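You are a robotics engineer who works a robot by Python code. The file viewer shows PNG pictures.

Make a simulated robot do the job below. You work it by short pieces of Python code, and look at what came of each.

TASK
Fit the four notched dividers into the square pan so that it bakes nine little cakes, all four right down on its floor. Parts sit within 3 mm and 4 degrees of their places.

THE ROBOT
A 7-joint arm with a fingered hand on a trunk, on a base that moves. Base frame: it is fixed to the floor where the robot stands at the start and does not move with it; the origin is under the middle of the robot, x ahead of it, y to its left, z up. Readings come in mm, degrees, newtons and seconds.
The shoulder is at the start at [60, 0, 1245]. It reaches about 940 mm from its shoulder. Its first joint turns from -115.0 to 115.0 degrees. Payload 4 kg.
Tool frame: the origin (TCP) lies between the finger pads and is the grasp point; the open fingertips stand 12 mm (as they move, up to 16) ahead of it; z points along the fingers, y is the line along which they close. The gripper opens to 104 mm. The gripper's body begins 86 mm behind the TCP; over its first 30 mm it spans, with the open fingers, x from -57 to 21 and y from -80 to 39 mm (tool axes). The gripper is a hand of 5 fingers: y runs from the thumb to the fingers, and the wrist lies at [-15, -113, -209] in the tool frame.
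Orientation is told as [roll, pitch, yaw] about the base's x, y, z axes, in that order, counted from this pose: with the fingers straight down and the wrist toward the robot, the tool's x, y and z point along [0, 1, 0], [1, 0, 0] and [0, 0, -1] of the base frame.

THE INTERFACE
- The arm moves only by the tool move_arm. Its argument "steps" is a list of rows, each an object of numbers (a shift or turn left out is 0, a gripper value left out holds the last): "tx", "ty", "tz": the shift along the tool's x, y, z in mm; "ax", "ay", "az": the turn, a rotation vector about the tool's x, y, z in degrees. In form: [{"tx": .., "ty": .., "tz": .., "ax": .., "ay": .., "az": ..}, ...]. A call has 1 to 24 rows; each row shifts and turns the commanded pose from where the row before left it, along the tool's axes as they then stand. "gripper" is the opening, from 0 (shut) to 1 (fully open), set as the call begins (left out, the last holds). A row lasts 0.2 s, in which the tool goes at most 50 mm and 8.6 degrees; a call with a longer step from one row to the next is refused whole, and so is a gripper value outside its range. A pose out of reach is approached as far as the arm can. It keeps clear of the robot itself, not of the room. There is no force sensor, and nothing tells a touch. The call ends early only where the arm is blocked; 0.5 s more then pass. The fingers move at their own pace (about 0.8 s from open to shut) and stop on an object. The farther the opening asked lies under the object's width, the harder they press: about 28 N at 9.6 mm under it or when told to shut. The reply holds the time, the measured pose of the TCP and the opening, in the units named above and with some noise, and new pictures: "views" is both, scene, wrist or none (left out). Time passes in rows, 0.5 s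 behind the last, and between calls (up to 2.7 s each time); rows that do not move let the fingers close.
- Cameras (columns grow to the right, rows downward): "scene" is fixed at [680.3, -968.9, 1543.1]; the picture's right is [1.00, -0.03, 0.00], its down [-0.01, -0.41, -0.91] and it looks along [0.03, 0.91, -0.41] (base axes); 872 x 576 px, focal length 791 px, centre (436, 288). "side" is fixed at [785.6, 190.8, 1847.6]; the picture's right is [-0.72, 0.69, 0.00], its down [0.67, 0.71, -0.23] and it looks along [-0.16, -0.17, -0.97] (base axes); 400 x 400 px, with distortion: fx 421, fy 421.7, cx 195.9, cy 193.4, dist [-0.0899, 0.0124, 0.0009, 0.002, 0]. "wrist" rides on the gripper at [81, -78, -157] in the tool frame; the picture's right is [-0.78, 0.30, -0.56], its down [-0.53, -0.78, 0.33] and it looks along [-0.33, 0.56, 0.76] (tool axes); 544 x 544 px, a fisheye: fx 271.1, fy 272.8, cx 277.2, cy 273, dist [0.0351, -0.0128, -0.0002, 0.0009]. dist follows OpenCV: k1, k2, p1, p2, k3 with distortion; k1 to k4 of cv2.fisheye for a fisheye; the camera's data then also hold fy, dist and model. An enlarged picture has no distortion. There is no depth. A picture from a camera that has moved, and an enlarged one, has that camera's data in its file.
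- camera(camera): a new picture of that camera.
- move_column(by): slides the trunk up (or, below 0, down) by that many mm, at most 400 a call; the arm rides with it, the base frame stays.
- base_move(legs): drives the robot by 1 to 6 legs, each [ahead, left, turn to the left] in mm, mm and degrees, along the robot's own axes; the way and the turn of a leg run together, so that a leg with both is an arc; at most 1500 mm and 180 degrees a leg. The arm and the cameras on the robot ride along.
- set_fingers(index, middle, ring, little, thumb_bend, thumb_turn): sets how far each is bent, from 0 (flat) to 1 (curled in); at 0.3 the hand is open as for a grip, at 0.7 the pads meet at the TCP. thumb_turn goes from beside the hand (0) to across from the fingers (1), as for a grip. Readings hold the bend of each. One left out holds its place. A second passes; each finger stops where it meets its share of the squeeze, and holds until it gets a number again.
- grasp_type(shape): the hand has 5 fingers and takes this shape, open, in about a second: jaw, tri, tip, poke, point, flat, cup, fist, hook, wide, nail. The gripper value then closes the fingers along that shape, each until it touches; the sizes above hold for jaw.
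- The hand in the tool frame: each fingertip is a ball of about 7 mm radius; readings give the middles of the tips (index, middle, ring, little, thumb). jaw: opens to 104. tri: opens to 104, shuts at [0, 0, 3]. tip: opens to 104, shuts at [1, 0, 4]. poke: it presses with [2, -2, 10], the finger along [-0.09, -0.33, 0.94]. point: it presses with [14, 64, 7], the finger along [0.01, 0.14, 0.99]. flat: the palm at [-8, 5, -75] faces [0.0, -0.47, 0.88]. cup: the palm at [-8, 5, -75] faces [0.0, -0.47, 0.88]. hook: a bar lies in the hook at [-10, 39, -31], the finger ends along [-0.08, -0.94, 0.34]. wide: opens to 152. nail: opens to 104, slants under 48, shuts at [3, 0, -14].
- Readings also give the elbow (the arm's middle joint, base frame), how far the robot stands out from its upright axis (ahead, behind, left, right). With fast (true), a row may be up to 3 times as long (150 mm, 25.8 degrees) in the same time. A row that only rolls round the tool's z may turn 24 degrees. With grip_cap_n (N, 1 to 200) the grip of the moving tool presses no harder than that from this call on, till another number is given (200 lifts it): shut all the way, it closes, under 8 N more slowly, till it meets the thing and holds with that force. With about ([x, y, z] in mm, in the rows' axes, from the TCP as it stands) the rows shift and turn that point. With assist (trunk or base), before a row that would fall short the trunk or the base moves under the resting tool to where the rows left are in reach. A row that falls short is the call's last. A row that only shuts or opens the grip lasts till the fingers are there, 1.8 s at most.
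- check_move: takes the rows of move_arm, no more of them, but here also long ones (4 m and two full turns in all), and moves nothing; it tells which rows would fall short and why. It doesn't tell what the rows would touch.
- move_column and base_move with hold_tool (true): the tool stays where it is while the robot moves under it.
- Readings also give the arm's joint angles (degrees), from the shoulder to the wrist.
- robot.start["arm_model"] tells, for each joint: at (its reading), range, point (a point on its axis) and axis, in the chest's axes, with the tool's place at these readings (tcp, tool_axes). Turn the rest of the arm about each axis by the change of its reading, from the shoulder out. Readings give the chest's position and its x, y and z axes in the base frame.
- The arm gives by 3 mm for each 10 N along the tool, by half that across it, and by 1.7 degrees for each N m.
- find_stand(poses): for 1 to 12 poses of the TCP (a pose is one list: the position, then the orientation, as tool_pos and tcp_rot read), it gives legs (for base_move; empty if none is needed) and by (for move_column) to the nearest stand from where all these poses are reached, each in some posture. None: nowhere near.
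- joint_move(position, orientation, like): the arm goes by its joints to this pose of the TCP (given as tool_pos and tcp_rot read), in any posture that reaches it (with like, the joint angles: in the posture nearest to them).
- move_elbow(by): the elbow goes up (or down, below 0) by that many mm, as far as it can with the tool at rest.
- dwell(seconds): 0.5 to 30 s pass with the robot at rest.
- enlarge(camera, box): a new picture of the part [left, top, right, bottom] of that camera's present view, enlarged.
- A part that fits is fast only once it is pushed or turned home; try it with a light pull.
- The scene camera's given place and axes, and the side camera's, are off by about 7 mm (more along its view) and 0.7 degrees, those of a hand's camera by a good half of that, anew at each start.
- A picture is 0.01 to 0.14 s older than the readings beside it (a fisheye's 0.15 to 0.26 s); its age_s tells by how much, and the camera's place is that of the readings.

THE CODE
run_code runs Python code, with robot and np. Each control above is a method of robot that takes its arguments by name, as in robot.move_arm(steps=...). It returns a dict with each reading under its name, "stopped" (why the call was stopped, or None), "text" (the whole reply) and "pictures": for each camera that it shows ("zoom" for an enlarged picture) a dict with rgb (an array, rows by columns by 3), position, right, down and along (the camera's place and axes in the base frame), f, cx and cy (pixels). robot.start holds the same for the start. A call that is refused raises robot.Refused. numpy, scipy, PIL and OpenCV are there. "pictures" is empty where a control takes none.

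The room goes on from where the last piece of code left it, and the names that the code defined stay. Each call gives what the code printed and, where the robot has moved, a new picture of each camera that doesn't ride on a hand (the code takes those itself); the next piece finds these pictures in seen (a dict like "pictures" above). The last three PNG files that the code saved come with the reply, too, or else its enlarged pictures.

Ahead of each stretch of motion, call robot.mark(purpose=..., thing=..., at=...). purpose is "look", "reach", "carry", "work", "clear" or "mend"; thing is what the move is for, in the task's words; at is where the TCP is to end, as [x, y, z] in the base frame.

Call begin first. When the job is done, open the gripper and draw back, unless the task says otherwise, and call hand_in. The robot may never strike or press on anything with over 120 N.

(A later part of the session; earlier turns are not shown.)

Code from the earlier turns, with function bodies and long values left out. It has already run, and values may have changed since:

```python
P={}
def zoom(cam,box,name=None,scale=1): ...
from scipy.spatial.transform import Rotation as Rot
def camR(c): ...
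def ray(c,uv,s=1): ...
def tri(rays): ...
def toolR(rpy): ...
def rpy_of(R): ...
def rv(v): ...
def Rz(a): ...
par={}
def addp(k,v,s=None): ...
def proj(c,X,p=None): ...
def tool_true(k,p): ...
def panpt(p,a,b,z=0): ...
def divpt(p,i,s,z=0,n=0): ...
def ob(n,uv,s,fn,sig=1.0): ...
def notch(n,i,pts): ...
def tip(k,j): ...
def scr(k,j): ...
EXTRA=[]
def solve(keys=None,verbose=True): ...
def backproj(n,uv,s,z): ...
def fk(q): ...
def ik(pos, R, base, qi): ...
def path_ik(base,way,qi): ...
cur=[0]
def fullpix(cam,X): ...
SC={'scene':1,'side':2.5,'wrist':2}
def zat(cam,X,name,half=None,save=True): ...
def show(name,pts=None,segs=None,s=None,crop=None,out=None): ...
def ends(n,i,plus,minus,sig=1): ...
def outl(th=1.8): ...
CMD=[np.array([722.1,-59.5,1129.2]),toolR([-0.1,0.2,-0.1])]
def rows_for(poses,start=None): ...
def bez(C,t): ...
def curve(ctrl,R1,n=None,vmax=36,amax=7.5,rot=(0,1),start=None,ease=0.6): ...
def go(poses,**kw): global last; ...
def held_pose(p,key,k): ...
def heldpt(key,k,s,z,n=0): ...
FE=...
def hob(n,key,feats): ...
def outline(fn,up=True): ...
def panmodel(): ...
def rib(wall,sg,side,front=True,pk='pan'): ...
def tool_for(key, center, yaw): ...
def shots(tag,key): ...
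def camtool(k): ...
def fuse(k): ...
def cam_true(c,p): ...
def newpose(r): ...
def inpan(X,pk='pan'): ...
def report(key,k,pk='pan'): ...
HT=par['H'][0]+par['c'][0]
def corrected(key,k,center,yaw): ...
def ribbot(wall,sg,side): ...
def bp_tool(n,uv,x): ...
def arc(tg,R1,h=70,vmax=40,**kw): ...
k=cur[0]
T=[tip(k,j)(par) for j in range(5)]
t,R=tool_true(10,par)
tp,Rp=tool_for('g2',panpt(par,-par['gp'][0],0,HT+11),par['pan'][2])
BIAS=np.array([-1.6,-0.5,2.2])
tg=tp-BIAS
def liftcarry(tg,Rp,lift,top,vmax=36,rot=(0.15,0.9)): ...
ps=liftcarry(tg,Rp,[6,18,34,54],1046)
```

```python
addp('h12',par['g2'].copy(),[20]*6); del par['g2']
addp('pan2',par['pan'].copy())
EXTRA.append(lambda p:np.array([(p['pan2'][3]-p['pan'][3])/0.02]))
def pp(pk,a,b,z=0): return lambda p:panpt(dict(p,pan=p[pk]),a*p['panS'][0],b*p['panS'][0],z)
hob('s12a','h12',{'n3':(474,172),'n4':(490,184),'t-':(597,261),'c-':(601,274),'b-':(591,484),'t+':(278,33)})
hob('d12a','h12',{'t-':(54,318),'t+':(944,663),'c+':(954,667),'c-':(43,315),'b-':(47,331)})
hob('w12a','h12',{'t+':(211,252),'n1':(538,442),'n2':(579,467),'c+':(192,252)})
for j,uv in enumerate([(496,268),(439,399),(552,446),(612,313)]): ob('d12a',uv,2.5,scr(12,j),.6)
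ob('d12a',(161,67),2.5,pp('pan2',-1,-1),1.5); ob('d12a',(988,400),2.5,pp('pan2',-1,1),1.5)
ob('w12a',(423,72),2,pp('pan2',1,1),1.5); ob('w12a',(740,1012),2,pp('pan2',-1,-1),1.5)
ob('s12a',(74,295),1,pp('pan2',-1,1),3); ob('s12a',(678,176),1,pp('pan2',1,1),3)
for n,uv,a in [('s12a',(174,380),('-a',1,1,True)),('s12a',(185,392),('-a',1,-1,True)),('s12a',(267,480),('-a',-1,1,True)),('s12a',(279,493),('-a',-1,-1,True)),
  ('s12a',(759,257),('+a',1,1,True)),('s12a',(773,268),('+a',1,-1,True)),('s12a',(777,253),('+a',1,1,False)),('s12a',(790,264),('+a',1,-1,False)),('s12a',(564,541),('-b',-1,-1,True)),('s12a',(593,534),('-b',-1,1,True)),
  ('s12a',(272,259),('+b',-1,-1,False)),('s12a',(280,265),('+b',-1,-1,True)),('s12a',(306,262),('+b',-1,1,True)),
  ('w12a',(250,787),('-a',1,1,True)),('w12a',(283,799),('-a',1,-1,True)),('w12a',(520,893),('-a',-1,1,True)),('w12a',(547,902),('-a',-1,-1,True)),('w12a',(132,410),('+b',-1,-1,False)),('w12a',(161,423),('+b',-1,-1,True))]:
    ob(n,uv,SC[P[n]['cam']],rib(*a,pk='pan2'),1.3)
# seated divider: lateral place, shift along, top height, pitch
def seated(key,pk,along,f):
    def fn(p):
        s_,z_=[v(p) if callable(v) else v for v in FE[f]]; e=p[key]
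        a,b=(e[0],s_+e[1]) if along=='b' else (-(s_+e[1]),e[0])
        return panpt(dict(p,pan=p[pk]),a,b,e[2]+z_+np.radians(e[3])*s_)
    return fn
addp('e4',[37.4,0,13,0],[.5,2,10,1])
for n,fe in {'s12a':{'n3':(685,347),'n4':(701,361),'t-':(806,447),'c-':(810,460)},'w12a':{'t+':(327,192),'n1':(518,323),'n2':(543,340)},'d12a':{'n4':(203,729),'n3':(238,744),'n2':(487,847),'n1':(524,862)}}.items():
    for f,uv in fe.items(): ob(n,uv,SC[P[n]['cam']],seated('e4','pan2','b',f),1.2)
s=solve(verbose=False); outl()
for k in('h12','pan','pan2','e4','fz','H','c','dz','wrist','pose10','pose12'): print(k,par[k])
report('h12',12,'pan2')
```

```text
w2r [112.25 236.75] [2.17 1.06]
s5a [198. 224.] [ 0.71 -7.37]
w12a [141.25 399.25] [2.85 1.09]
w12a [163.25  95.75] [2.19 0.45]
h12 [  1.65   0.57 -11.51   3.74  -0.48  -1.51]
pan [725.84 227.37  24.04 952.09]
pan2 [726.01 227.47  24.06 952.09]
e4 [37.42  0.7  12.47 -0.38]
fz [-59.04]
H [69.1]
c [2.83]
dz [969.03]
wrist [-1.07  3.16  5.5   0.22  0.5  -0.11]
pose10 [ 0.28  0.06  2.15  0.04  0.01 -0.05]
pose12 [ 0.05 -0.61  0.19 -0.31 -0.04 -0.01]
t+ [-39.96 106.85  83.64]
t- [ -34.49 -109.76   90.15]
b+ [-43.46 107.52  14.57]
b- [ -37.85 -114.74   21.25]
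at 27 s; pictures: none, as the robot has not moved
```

```python
HT=par['H'][0]+par['c'][0]
def panp(pk,a,b,z): return panpt(dict(par,pan=par[pk]),a,b,z)
p1,R1=corrected('h12',12,panp('pan2',-par['gp'][0],0,HT+4),par['pan2'][2])
print(p1-CMD[0],rpy_of(R1))
r=go(curve([p1],R1,n=3,rot=(0,.8)))
shots('13a','h12')
```

```text
[ -0.46   1.8  -10.92] [ 0.99 -3.84 22.59]
stopped None | t 28.1 pos [693.1, 212.5, 1016.4] rot [1.2, -4.0, 22.5] w 0.4 
 cmd [ 693.8   212.14 1014.4 ] [ 0.99 -3.84 22.59] err [-0.7   0.36  2.  ] 
 tips [[8.4, 4.4, 4.4], [-7.5, 3.5, 2.8], [-24.9, -4.1, -65.7], [-36.8, -6.4, -69.7], [0.4, -6.1, 1.4]] 
 q [-1.9, 35.1, 29.0, 127.1, 33.9, -25.1, -38.7] chest [246.5, 0.8, 1243.8]
s13a {'t+': (287, 29), 't-': (584, 290), 'c+': (283, 34), 'c-': (589, 302), 'b+': (287, 215), 'b-': (586, 503), 'B+': (291, 225), 'B-': (582, 508), 'n1': (369, 101), 'n2': (382, 112), 'n3': (471, 190), 'n4': (485, 203)}
d13a {'t+': (942, 676), 't-': (58, 313), 'c+': (951, 681), 'c-': (47, 310), 'b+': (891, 686), 'b-': (54, 342), 'B+': (878, 682), 'B-': (65, 347), 'n1': (668, 563), 'n2': (628, 547), 'n3': (362, 438), 'n4': (322, 421)}
w13a {'t+': (219, 256), 't-': (992, 711), 'c+': (201, 255), 'c-': (990, 716), 'b+': (166, 401), 'b-': (822, 735), 'B+': (177, 411), 'B-': (810, 733), 'n1': (532, 440), 'n2': (571, 463), 'n3': (793, 594), 'n4': (822, 611)}
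at 28 s; pictures: scene, side, s13a.png, d13a.png, w13a.png
```

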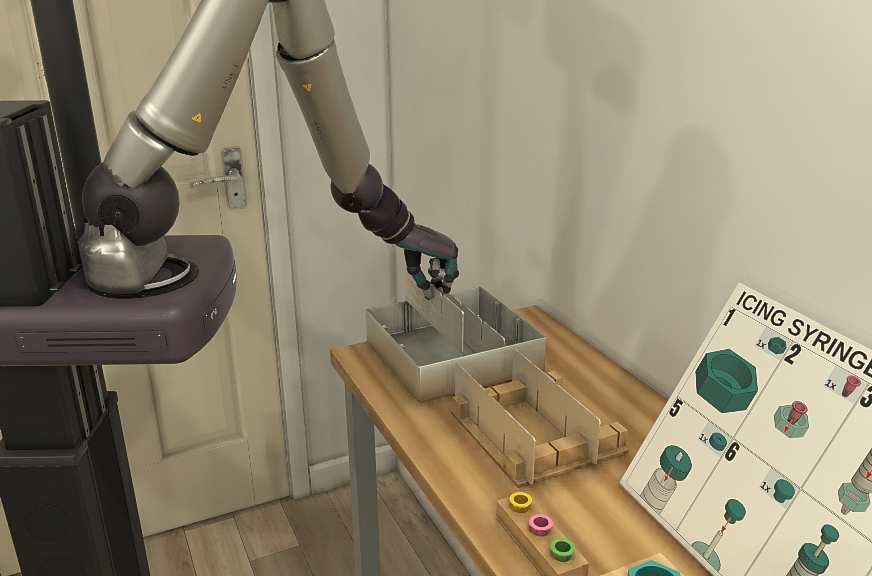

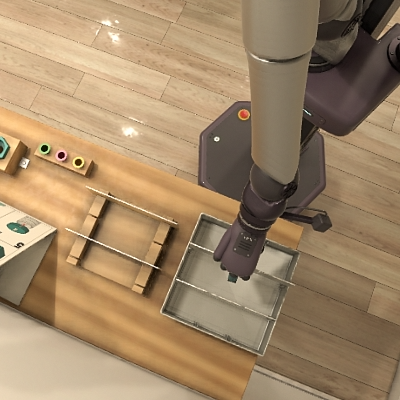

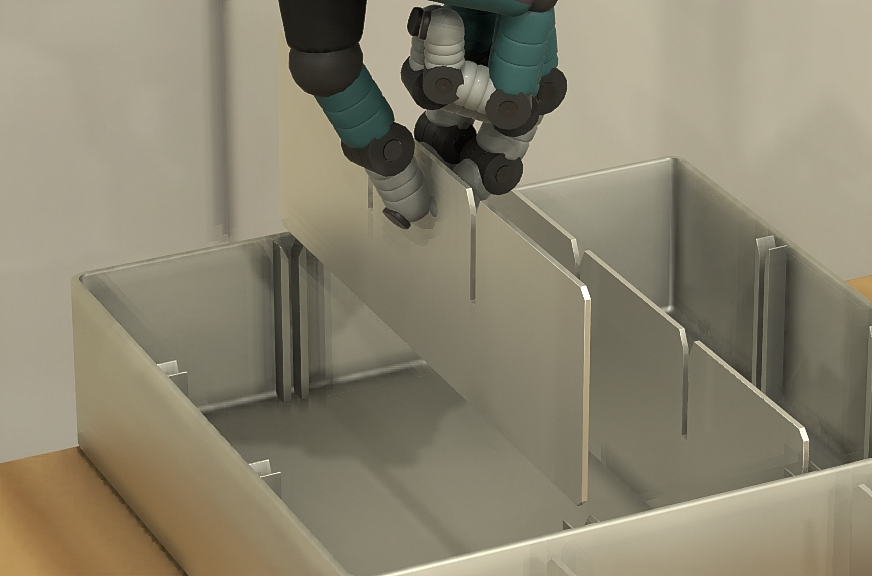

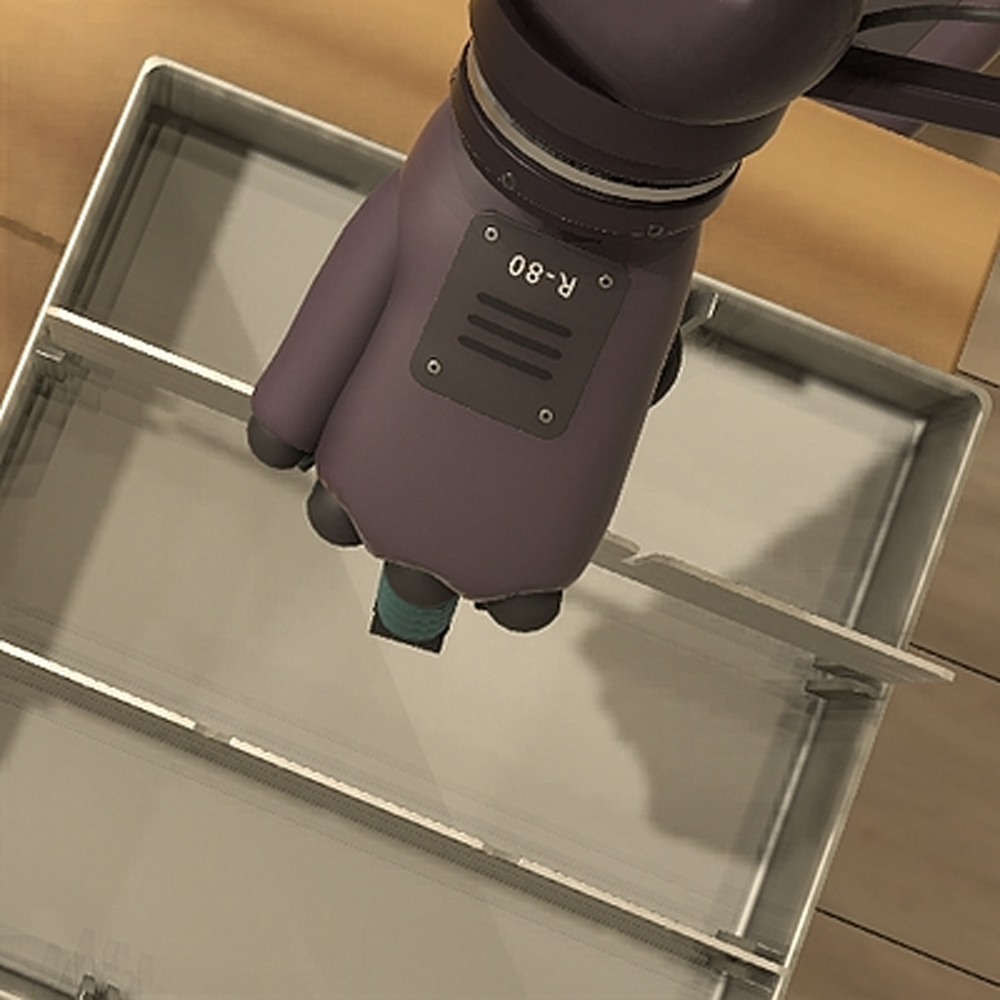

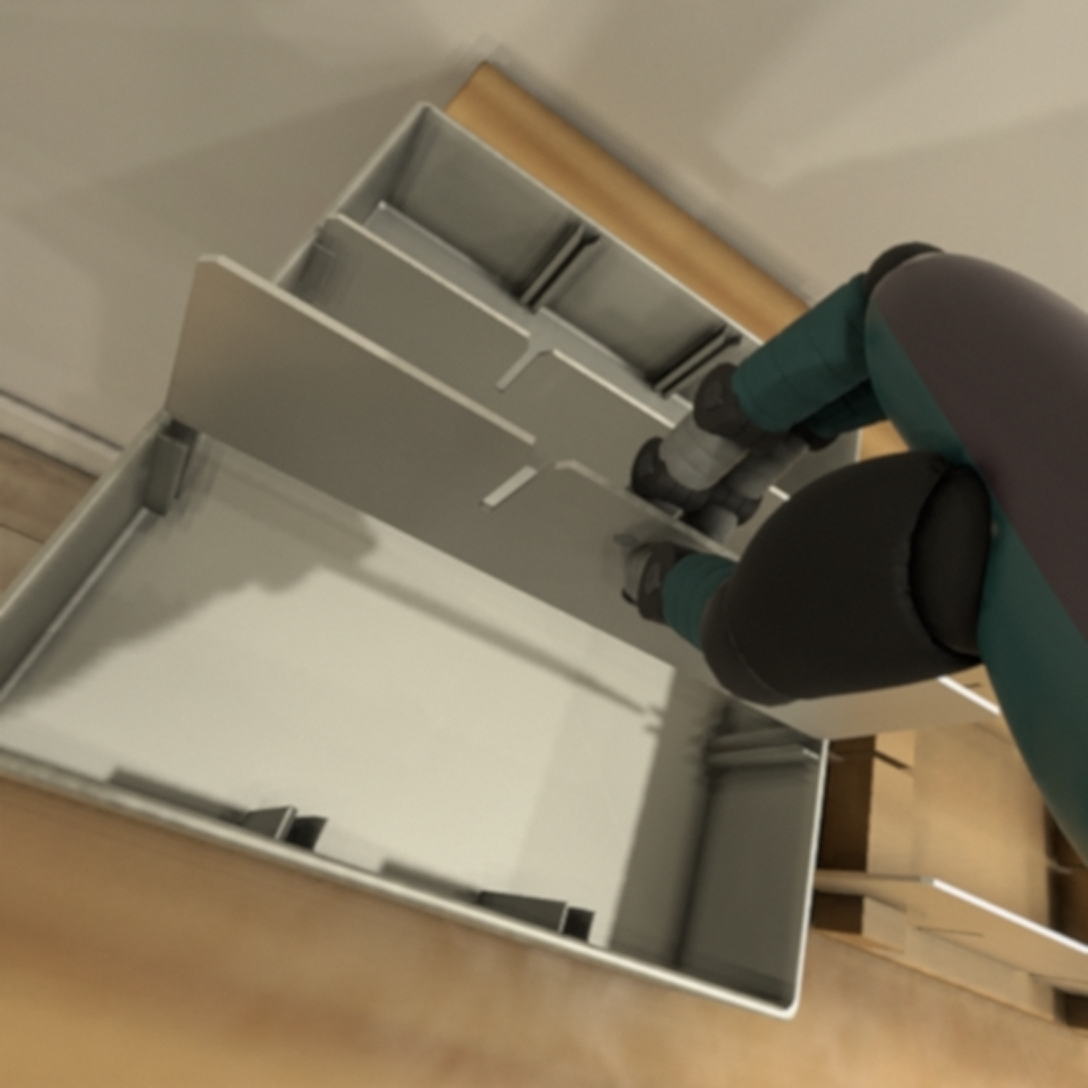

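```python
addp('h13',par['h12'].copy(),[3,3,3,2,2,2])
hob('s13a','h13',{'n3':(469,188),'t-':(583,286),'c-':(587,299),'b-':(585,501)})
hob('d13a','h13',{'t-':(58,312),'t+':(943,674),'c+':(953,678),'c-':(48,309)})
hob('w13a','h13',{'t+':(218,258),'n1':(532,441),'n2':(571,463),'c+':(200,259),'b+<':(165,404)})
for j,uv in enumerate([(490,233),(434,367),(546,415),(605,281)]): ob('d13a',uv,2.5,scr(13,j),.6)
ob('w13a',(423,104),2,pp('pan2',1,1),1.5); ob('w13a',(792,1016),2,pp('pan2',-1,-1),1.5)
solve(['h13','pose13']); report('h13',13,'pan2')
def plan_in(key,k,pk,lat,yaw_off):
    c=panp(pk,lat,0,HT+1) if yaw_off==0 else panp(pk,0,lat,HT+1)
    p1,R1=corrected(key,k,c,par[pk][2]+yaw_off)
    print('correction',p1-CMD[0],np.degrees(Rot.from_matrix(R1@CMD[1].T).as_rotvec()))
    return p1,R1
p1,R1=plan_in('h13',13,'pan2',-par['gp'][0],0)
```

```text
rms 0.5587136483674339
h13 [  1.44   0.39 -11.88   3.58  -0.79  -1.64] +- [0.16 0.22 0.38 0.49 0.2  0.11]
pose13 [-0.45  0.45 -0.03  0.01 -0.08  0.02] +- [0.21 0.18 0.45 0.08 0.09 0.09]
t+ [-37.73 109.43  76.81]
t- [ -37.09 -107.34   75.73]
b+ [-37.15 112.61   7.72]
b- [ -36.49 -109.82    6.62]
correction [ 0.2  -1.14 -3.34] [-0.46  0.33 -0.17]
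at 28 s; pictures: none, as the robot has not moved
```

```python
FLOOR=-59.4
def insert(p1,R1,total):
    ds=[0,3,6,10,15,22,30,38,45,51,55.5,58.5]; ds=[d for d in ds if d<total-1]+[total]
    return [(p1-[0,0,d],R1) for d in ds]
ps=[((p1*0.8+CMD[0]*0.2)*[1,1,0]+[0,0,CMD[0][2]-1],R1)]+insert(p1,R1,1-FLOOR+0.5)
r=go(ps)
shots('14a','h13')
```

```text
stopped None | t 31.2 pos [692.9, 210.0, 953.5] rot [0.8, -3.3, 22.6] w 0.4 
 cmd [694.   211.   950.16] [ 0.7  -3.36 22.44] err [-1.1  -1.    3.34] 
 tips [[8.4, 4.4, 4.4], [-7.5, 3.5, 2.8], [-24.9, -4.1, -65.7], [-36.8, -6.4, -69.7], [0.4, -6.1, 1.4]] 
 q [-1.0, 48.8, 29.2, 124.6, 26.5, -34.6, -37.1] chest [246.4, 0.9, 1245.2]
s14a {'t+': (292, 29), 't-': (582, 299), 'c+': (289, 34), 'c-': (586, 312), 'b+': (292, 207), 'b-': (583, 504), 'B+': (295, 217), 'B-': (579, 508), 'n1': (372, 104), 'n2': (384, 115), 'n3': (471, 196), 'n4': (485, 209)}
d14a {'t+': (941, 677), 't-': (60, 316), 'c+': (950, 682), 'c-': (49, 312), 'b+': (893, 685), 'b-': (54, 339), 'B+': (880, 680), 'B-': (64, 345), 'n1': (669, 566), 'n2': (629, 549), 'n3': (364, 440), 'n4': (324, 424)}
w14a {'t+': (219, 258), 't-': (991, 707), 'c+': (201, 257), 'c-': (989, 712), 'b+': (168, 402), 'b-': (822, 731), 'B+': (179, 412), 'B-': (810, 729), 'n1': (530, 439), 'n2': (569, 462), 'n3': (792, 591), 'n4': (821, 608)}
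at 31 s; pictures: scene, side, s14a.png, d14a.png, w14a.png
```

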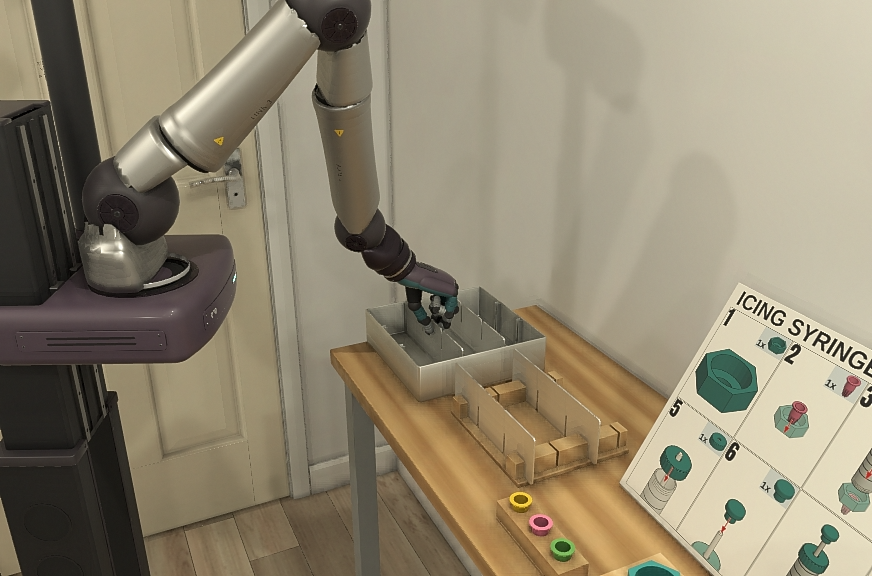

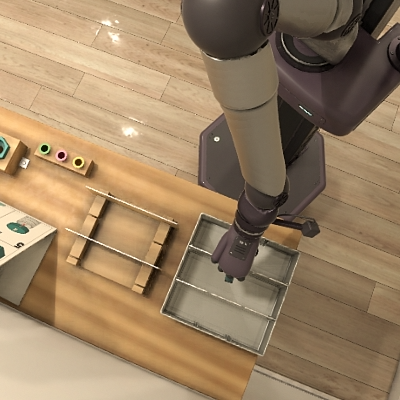

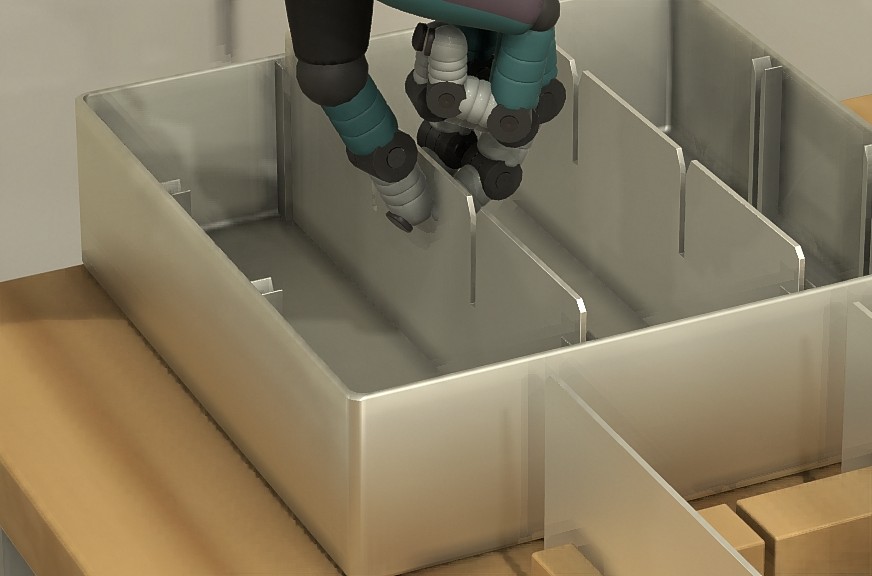

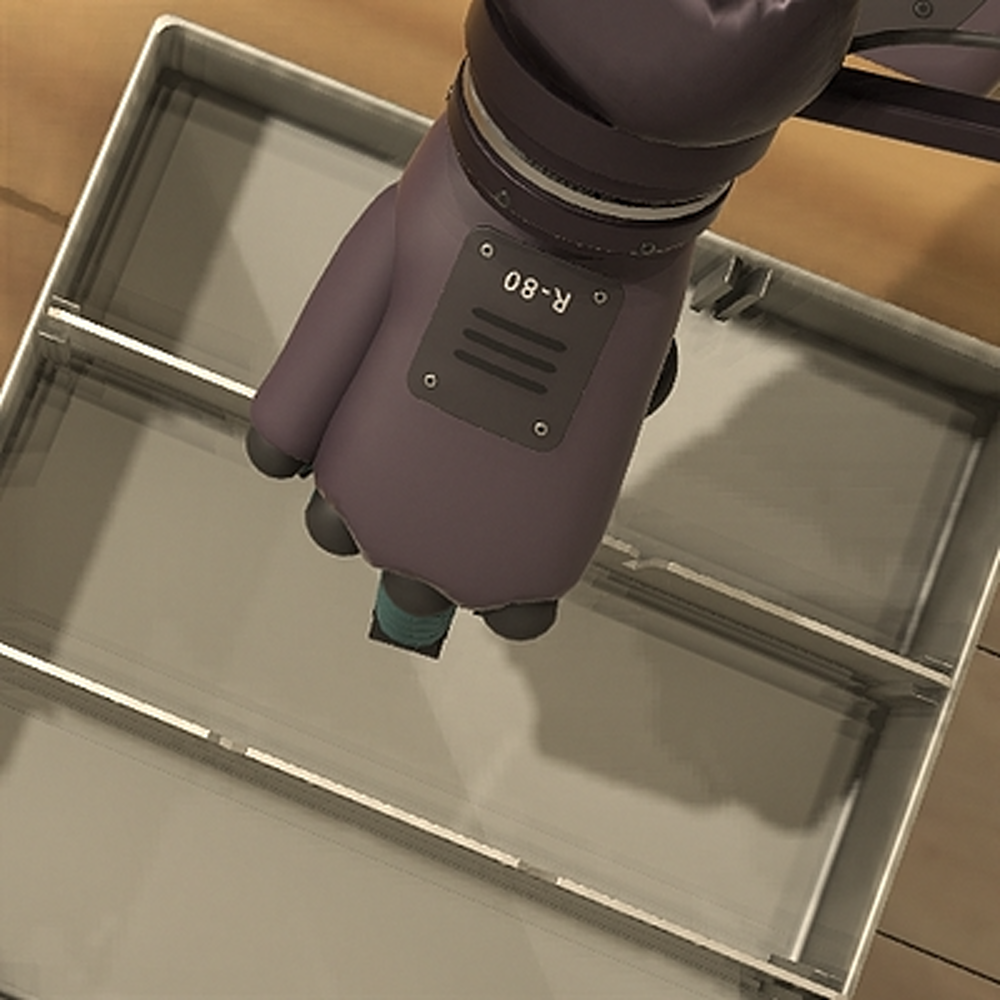

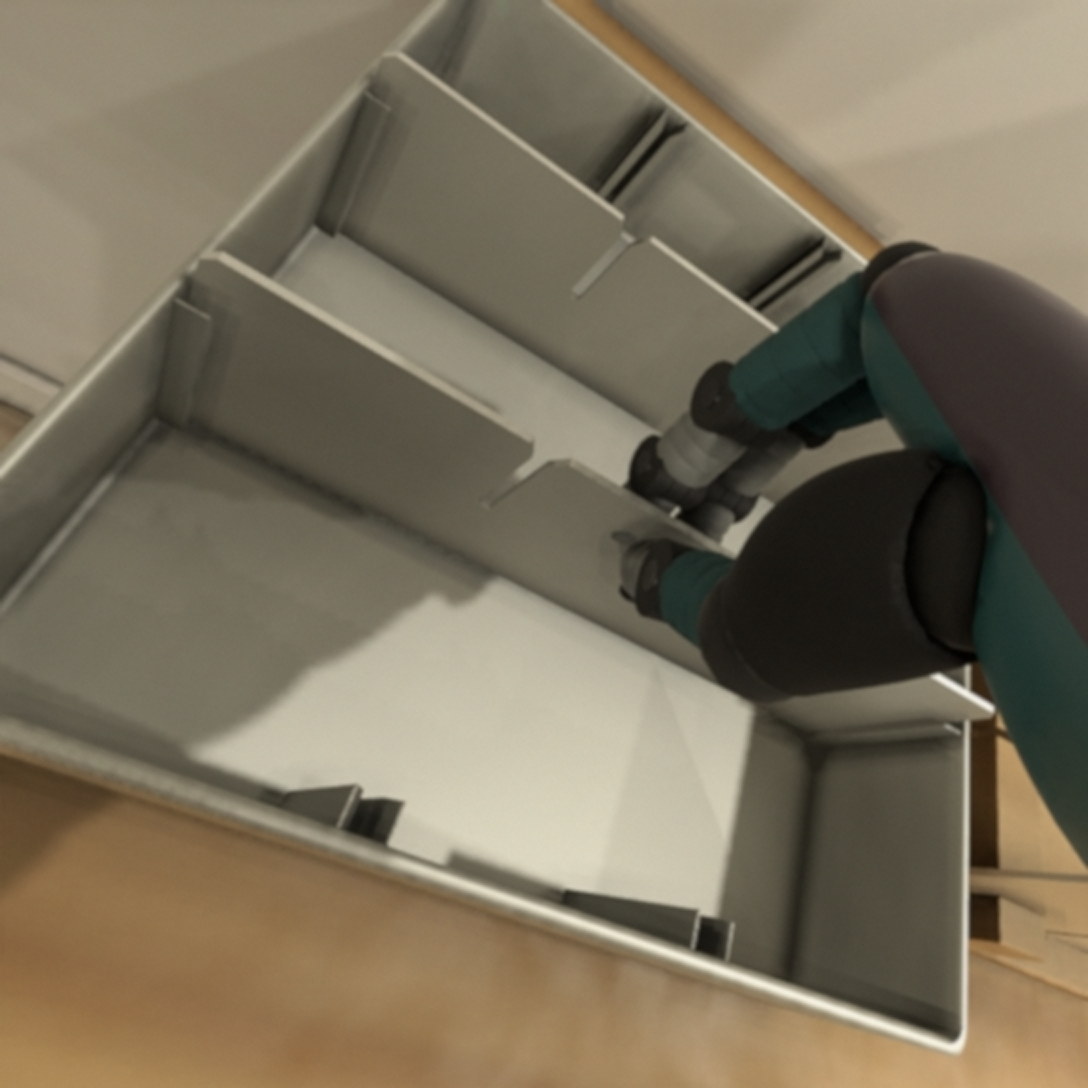

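```python
BIAS=np.array([-0.3,-1.6,2.6])
robot.mark(purpose='clear',thing='second divider with its notches up',at=[float(x) for x in CMD[0]])
r=go([(CMD[0],CMD[1])],gripper=0.16)
tg=divpt(par,3,0,-11.5); print(tg)
robot.mark(purpose='reach',thing='first divider with its notches down',at=[float(x) for x in tg])
ps=arc(tg-BIAS,toolR([0,0,par['d3'][2]]),h=68,ease=0.95,rot=(.1,.8),vmax=38)
print(np.array([inpan(p) for p,_ in ps]))
r=go(ps)
k=cur[0]; T=[tip(k,j)(par) for j in range(5)]
zat('scene',[panpt(par,a,b,15) for a in(-50,50) for b in(-115,115)],'s16p'); zat('side',[panpt(par,a,b) for a in(-115,115) for b in(-115,115)],'d16p'); zat('wrist',[divpt(par,3,110),divpt(par,3,-110),divpt(par,3,110,-68),T[0],T[4]],'w16r')
print((proj(P['w16r'],[divpt(par,i,s*108) for s in(1,-1) for i in (3,)])+.5)*2-.5)
```

```text
stopped None | t 32.7 pos [693.0, 209.9, 952.2] rot [0.8, -3.3, 22.5] w 19.5 
 cmd [694.   211.   950.16] [ 0.7  -3.36 22.44] err [-1.   -1.1   2.04] 
 tips [[9.1, 14.4, 3.8], [-9.3, 15.2, 2.6], [-24.8, -7.1, -55.9], [-35.9, -9.4, -63.4], [0.1, -16.6, 2.4]] 
 q [-1.0, 48.9, 29.1, 124.6, 26.4, -34.6, -37.1] chest [246.4, 0.9, 1245.1]
[861.24   1.42 957.53]
[[ -35.74   -1.99    3.42]
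 [ -35.62   -2.44   16.81]
 [ -34.23   -7.72   36.71]
 [ -28.84  -28.09   53.24]
 [ -20.84  -58.35   61.35]
 [ -11.7   -92.93   65.17]
 [  -2.03 -129.46   66.43]
 [   7.63 -166.01   65.6 ]
 [  16.79 -200.64   62.4 ]
 [  24.87 -231.2    55.47]
 [  30.65 -253.07   40.98]
 [  32.38 -259.61   21.57]
 [  32.53 -260.17    8.19]
 [  32.53 -260.18    2.84]]
stopped None | t 36.0 pos [859.6, 0.5, 956.2] rot [0.1, -0.1, 23.6] w 19.5 
 cmd [861.54   3.02 954.93] [ 0.    0.   24.08] err [-1.94 -2.52  1.27] 
 tips [[9.1, 14.4, 3.8], [-9.3, 15.2, 2.6], [-24.5, -7.4, -54.6], [-35.6, -7.9, -61.9], [0.1, -16.6, 2.4]] 
 q [28.7, 55.8, 28.8, 96.7, 7.9, 1.6, -49.5] chest [247.9, 0.7, 1244.8]
[[190.49 261.98]
 [999.11 766.78]]
at 36 s; pictures: scene, side, s16p.png, d16p.png, w16r.png
```

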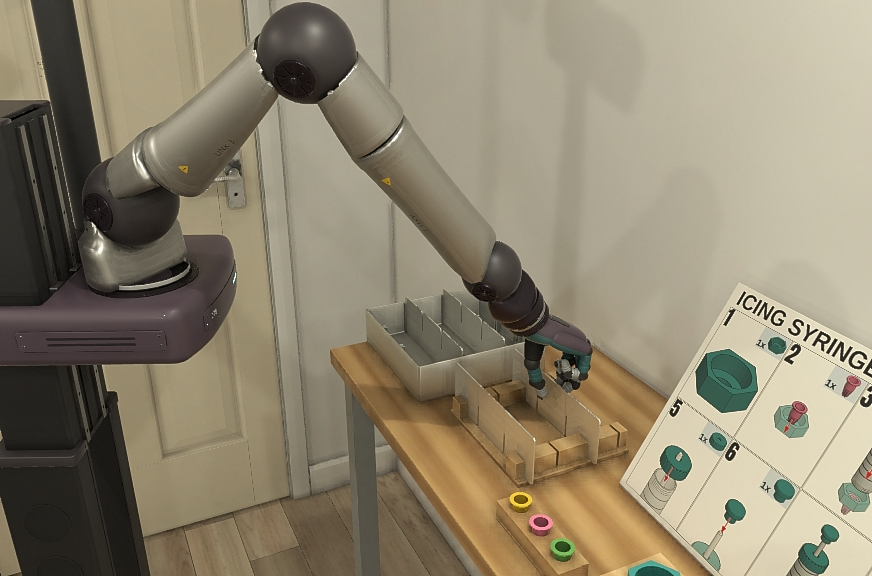

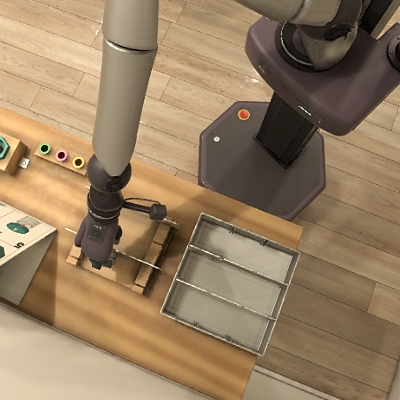

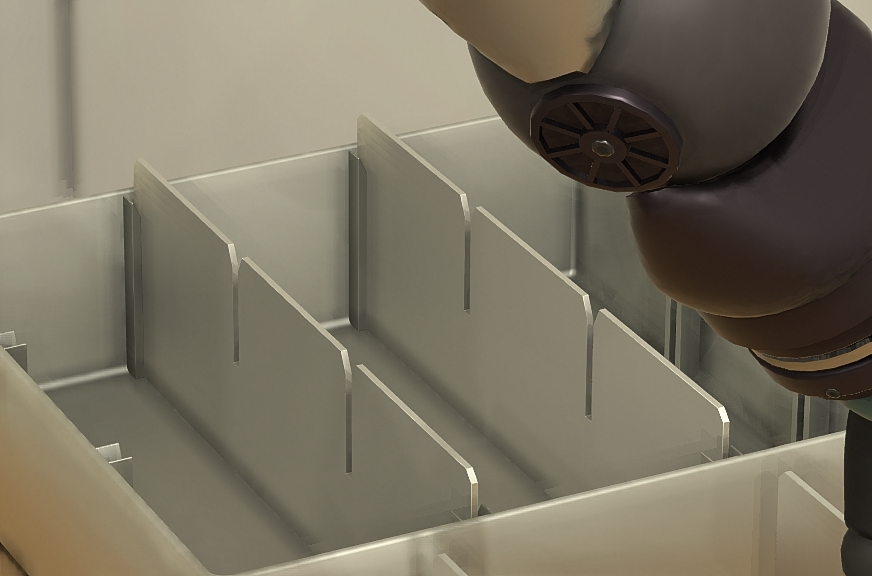

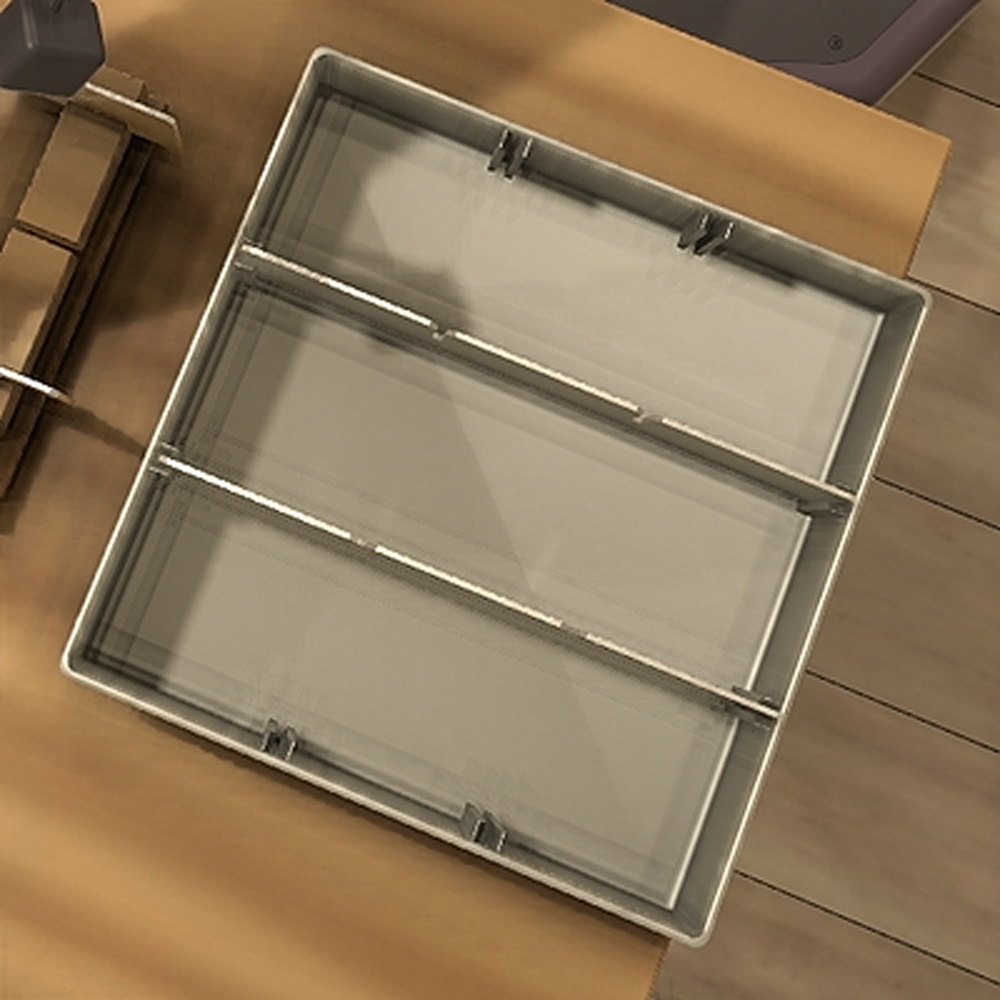

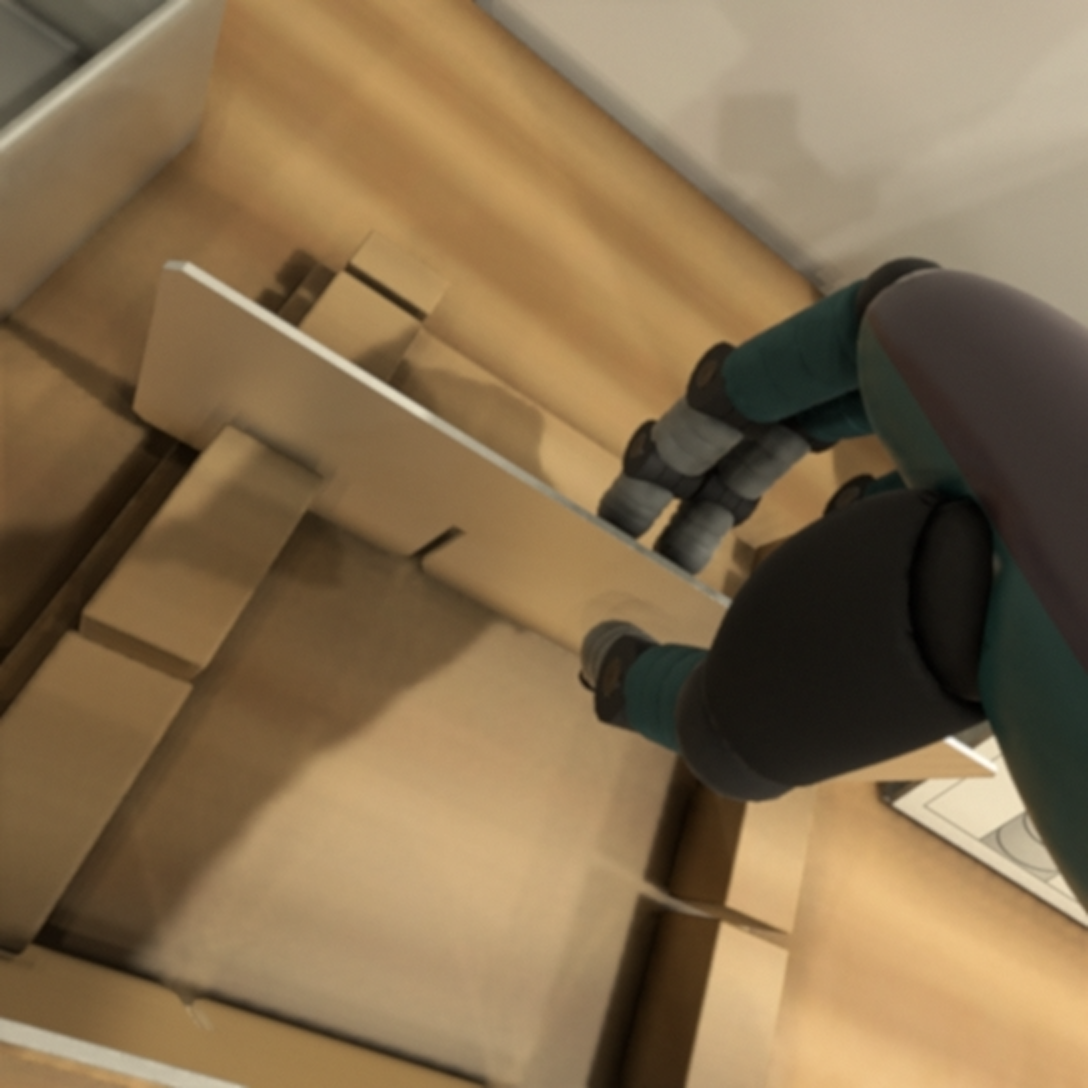

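```python
addp('e2',[-37.4,0,13,0],[.5,2,10,1]); addp('e4b',[37.4,0,13,0],[.5,2,10,1])
addp('pan3',par['pan2'].copy()); EXTRA.append(lambda p:np.array([(p['pan3'][3]-p['pan'][3])/0.02]))
for key,d in {'e2':{'s16p':{'t+':(141,158),'n1':(231,243),'n2':(245,258),'n3':(345,349),'n4':(361,365),'t-':(470,467),'c-':(475,482)},'d16p':{'t-':(250,247),'n4':(431,324),'n3':(456,335),'n2':(637,409),'n1':(663,420)}},
  'e4b':{'s16p':{'t+':(364,115),'n1':(464,193),'n2':(480,207),'n3':(587,294),'n4':(604,309),'t-':(722,406),'c-':(727,420)},'d16p':{'t-':(167,461),'n4':(351,537),'n3':(377,548),'n2':(561,625),'n1':(587,636)}}}.items():
    for n,fe in d.items():
        for f,uv in fe.items(): ob(n,uv,SC[P[n]['cam']],seated(key,'pan3','b',f),1.2 if n[0]=='s' else .7)
for uv,a in[((319,50),(-1,-1)),((928,292),(-1,1)),((701,943),(1,1)),((64,667),(1,-1))]: ob('d16p',uv,2.5,pp('pan3',*a),1.2)
for uv,a in[((14,332),('-a',1,1,True)),((26,344),('-a',1,-1,True)),((119,444),('-a',-1,1,True)),((131,458),('-a',-1,-1,True)),((123,196),('+b',-1,-1,False)),((132,203),('+b',-1,-1,True)),((349,151),('+b',1,-1,False)),((358,158),('+b',1,-1,True))]:
    ob('s16p',uv,1,rib(*a,pk='pan3'),1.3)
ends('w16r',3,(184,266),(992,768))
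solve(['e2','e4b','pan3','pose16']); print(par['pan2'])
t,R=tool_true(16,par); print('d3 in hand',R.T@(divpt(par,3,0)-t))
addp('g3',list(R.T@(divpt(par,3,0)-t)+[0,0,-0.5])+[2.3,0.3,-0.6])
tp,Rp=tool_for('g3',panp('pan3',0,par['gp'][0],HT+13+12),par['pan3'][2]+90)
BIAS=np.array([-1.3,-0.6,2.2]); tg=tp-BIAS
def liftturn(tg,Rp):
    p=CMD[0].copy(); R=CMD[1]
    up=[(p+[0,0,d],R) for d in(6,18,35,55,75)]
    a=np.array([p[0],p[1],1058]); b=np.array([tg[0],tg[1],1058])
    return up+curve([a,a,b,b,tg],Rp,start=(up[-1][0],R),vmax=36,amax=8.4,ease=0.35,rot=(0.04,0.97))
ps=liftturn(tg,Rp); print(len(ps)); print(np.array([[*p,*rpy_of(R)] for p,R in ps]))
print(robot.check_move(steps=rows_for(ps))['text'])
```

```text
rms 0.5737197974535956
e2 [-38.28  -0.62  13.29  -0.03] +- [0.22 0.35 0.2  0.11]
e4b [37.42  0.6  13.11 -0.28] +- [0.21 0.34 0.21 0.12]
pan3 [725.9  226.97  24.14 952.1 ] +- [0.13 0.27 0.06 0.02]
pose16 [ 0.43 -0.12  1.38 -0.02 -0.01 -0.02] +- [0.31 0.28 0.53 0.1  0.1  0.09]
[726.01 227.47  24.06 952.09]
d3 in hand [  0.07   1.35 -11.27]
19
[[ 861.54    3.02  960.93    0.      0.     24.08]
 [ 861.54    3.02  972.93    0.      0.     24.08]
 [ 861.54    3.02  989.93    0.      0.     24.08]
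 [ 861.54    3.02 1009.93    0.      0.     24.08]
 [ 861.54    3.02 1029.93    0.      0.     24.08]
 [ 858.71    7.91 1044.23    0.02   -0.02   25.12]
 [ 849.76   23.39 1050.14    0.11   -0.16   30.83]
 [ 839.1    41.82 1052.9     0.2    -0.33   37.3 ]
 [ 827.29   62.26 1054.54    0.27   -0.52   44.43]
 [ 814.58   84.24 1055.56    0.32   -0.73   52.09]
 [ 801.25  107.28 1056.15    0.34   -0.96   60.11]
 [ 787.61  130.87 1056.4     0.33   -1.2    68.32]
 [ 773.97  154.46 1056.34    0.29   -1.43   76.53]
 [ 760.65  177.51 1055.97    0.21   -1.65   84.56]
 [ 747.93  199.5  1055.23    0.11   -1.84   92.22]
 [ 736.1   219.96 1053.99   -0.     -2.01   99.35]
 [ 725.4   238.46 1051.93   -0.12   -2.15  105.83]
 [ 716.18  254.41 1047.71   -0.24   -2.27  111.54]
 [ 712.31  261.1  1035.01   -0.29   -2.3   113.55]]
every row is in reach
fingertips at the last pose, as now bent (base frame): [[697.0, 270.0, 1033.0], [713.0, 277.0, 1034.0], [737.0, 261.0, 1092.0], [748.0, 264.0, 1099.0], [718.0, 244.0, 1034.0]]
at 36 s; pictures: scene, side
```

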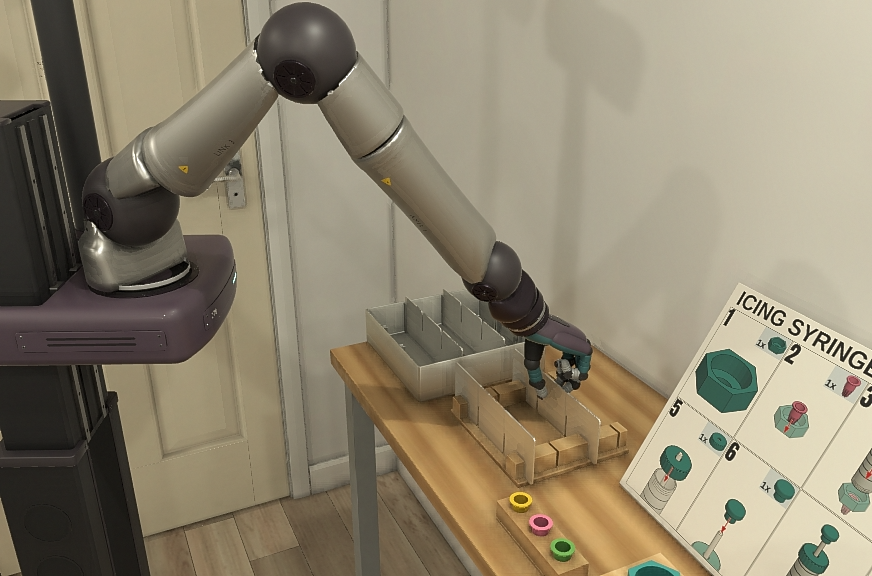

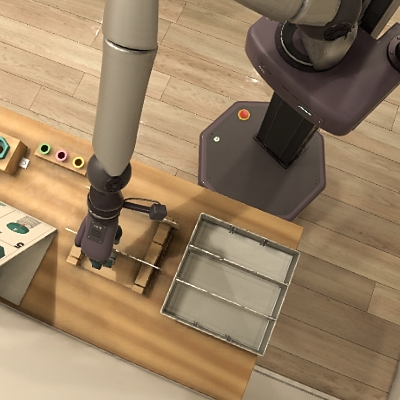

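```python
p=CMD[0]+CMD[1]@np.array([0,1.3,0])
r=go([(p,CMD[1]),(p,CMD[1])],gripper=0.0)
par['g3'][1]=0.1
tp,Rp=tool_for('g3',panp('pan3',0,par['gp'][0],HT+13+13),par['pan3'][2]+90); tg=tp-BIAS
robot.mark(purpose='carry',thing='first divider with its notches down',at=[float(x) for x in tp-[0,0,85]])
ps=liftturn(tg,Rp)
r=go(ps)
shots('18a','g3')
```

```text
stopped None | t 36.9 pos [860.8, 2.1, 957.5] rot [0.1, -0.1, 23.6] w 0.3 
 cmd [862.73   3.55 954.93] [ 0.    0.   24.08] err [-1.93 -1.45  2.57] 
 tips [[9.0, 4.8, 3.6], [-8.7, 5.9, 3.7], [-24.5, -7.4, -54.6], [-35.6, -7.9, -61.9], [-0.1, -10.5, 3.2]] 
 q [28.5, 55.9, 28.7, 96.4, 8.0, 1.7, -49.4] chest [247.9, 0.8, 1244.8]
stopped None | t 41.4 pos [709.6, 261.5, 1038.0] rot [-0.1, -2.4, 113.2] w 0.0 
 cmd [ 711.81  262.25 1036.06] [ -0.29  -2.3  113.55] err [-2.21 -0.75  1.94] 
 tips [[7.8, 2.8, 4.4], [-7.4, 3.9, 3.0], [-24.8, -4.7, -64.6], [-36.7, -5.8, -70.3], [0.0, -7.2, 1.9]] 
 q [17.0, 59.3, 54.3, 91.3, -6.9, 47.4, -89.0] chest [248.7, 0.5, 1245.3]
s18a {'t+': (89, 208), 't-': (784, 85), 'c+': (80, 219), 'c-': (792, 92), 'b+': (87, 438), 'b-': (785, 300), 'B+': (96, 446), 'B-': (776, 311), 'n1': (310, 169), 'n2': (342, 163), 'n3': (551, 126), 'n4': (581, 121)}
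d18a {'t+': (676, 53), 't-': (342, 938), 'c+': (678, 43), 'c-': (337, 949), 'b+': (632, 77), 'b-': (315, 914), 'B+': (626, 88), 'B-': (318, 901), 'n1': (578, 312), 'n2': (563, 351), 'n3': (463, 617), 'n4': (448, 658)}
w18a {'t+': (219, 249), 't-': (995, 730), 'c+': (201, 248), 'c-': (992, 734), 'b+': (162, 391), 'b-': (820, 746), 'B+': (173, 402), 'B-': (808, 744), 'n1': (533, 444), 'n2': (572, 468), 'n3': (796, 606), 'n4': (825, 624)}
at 41 s; pictures: scene, side, s18a.png, d18a.png, w18a.png
```

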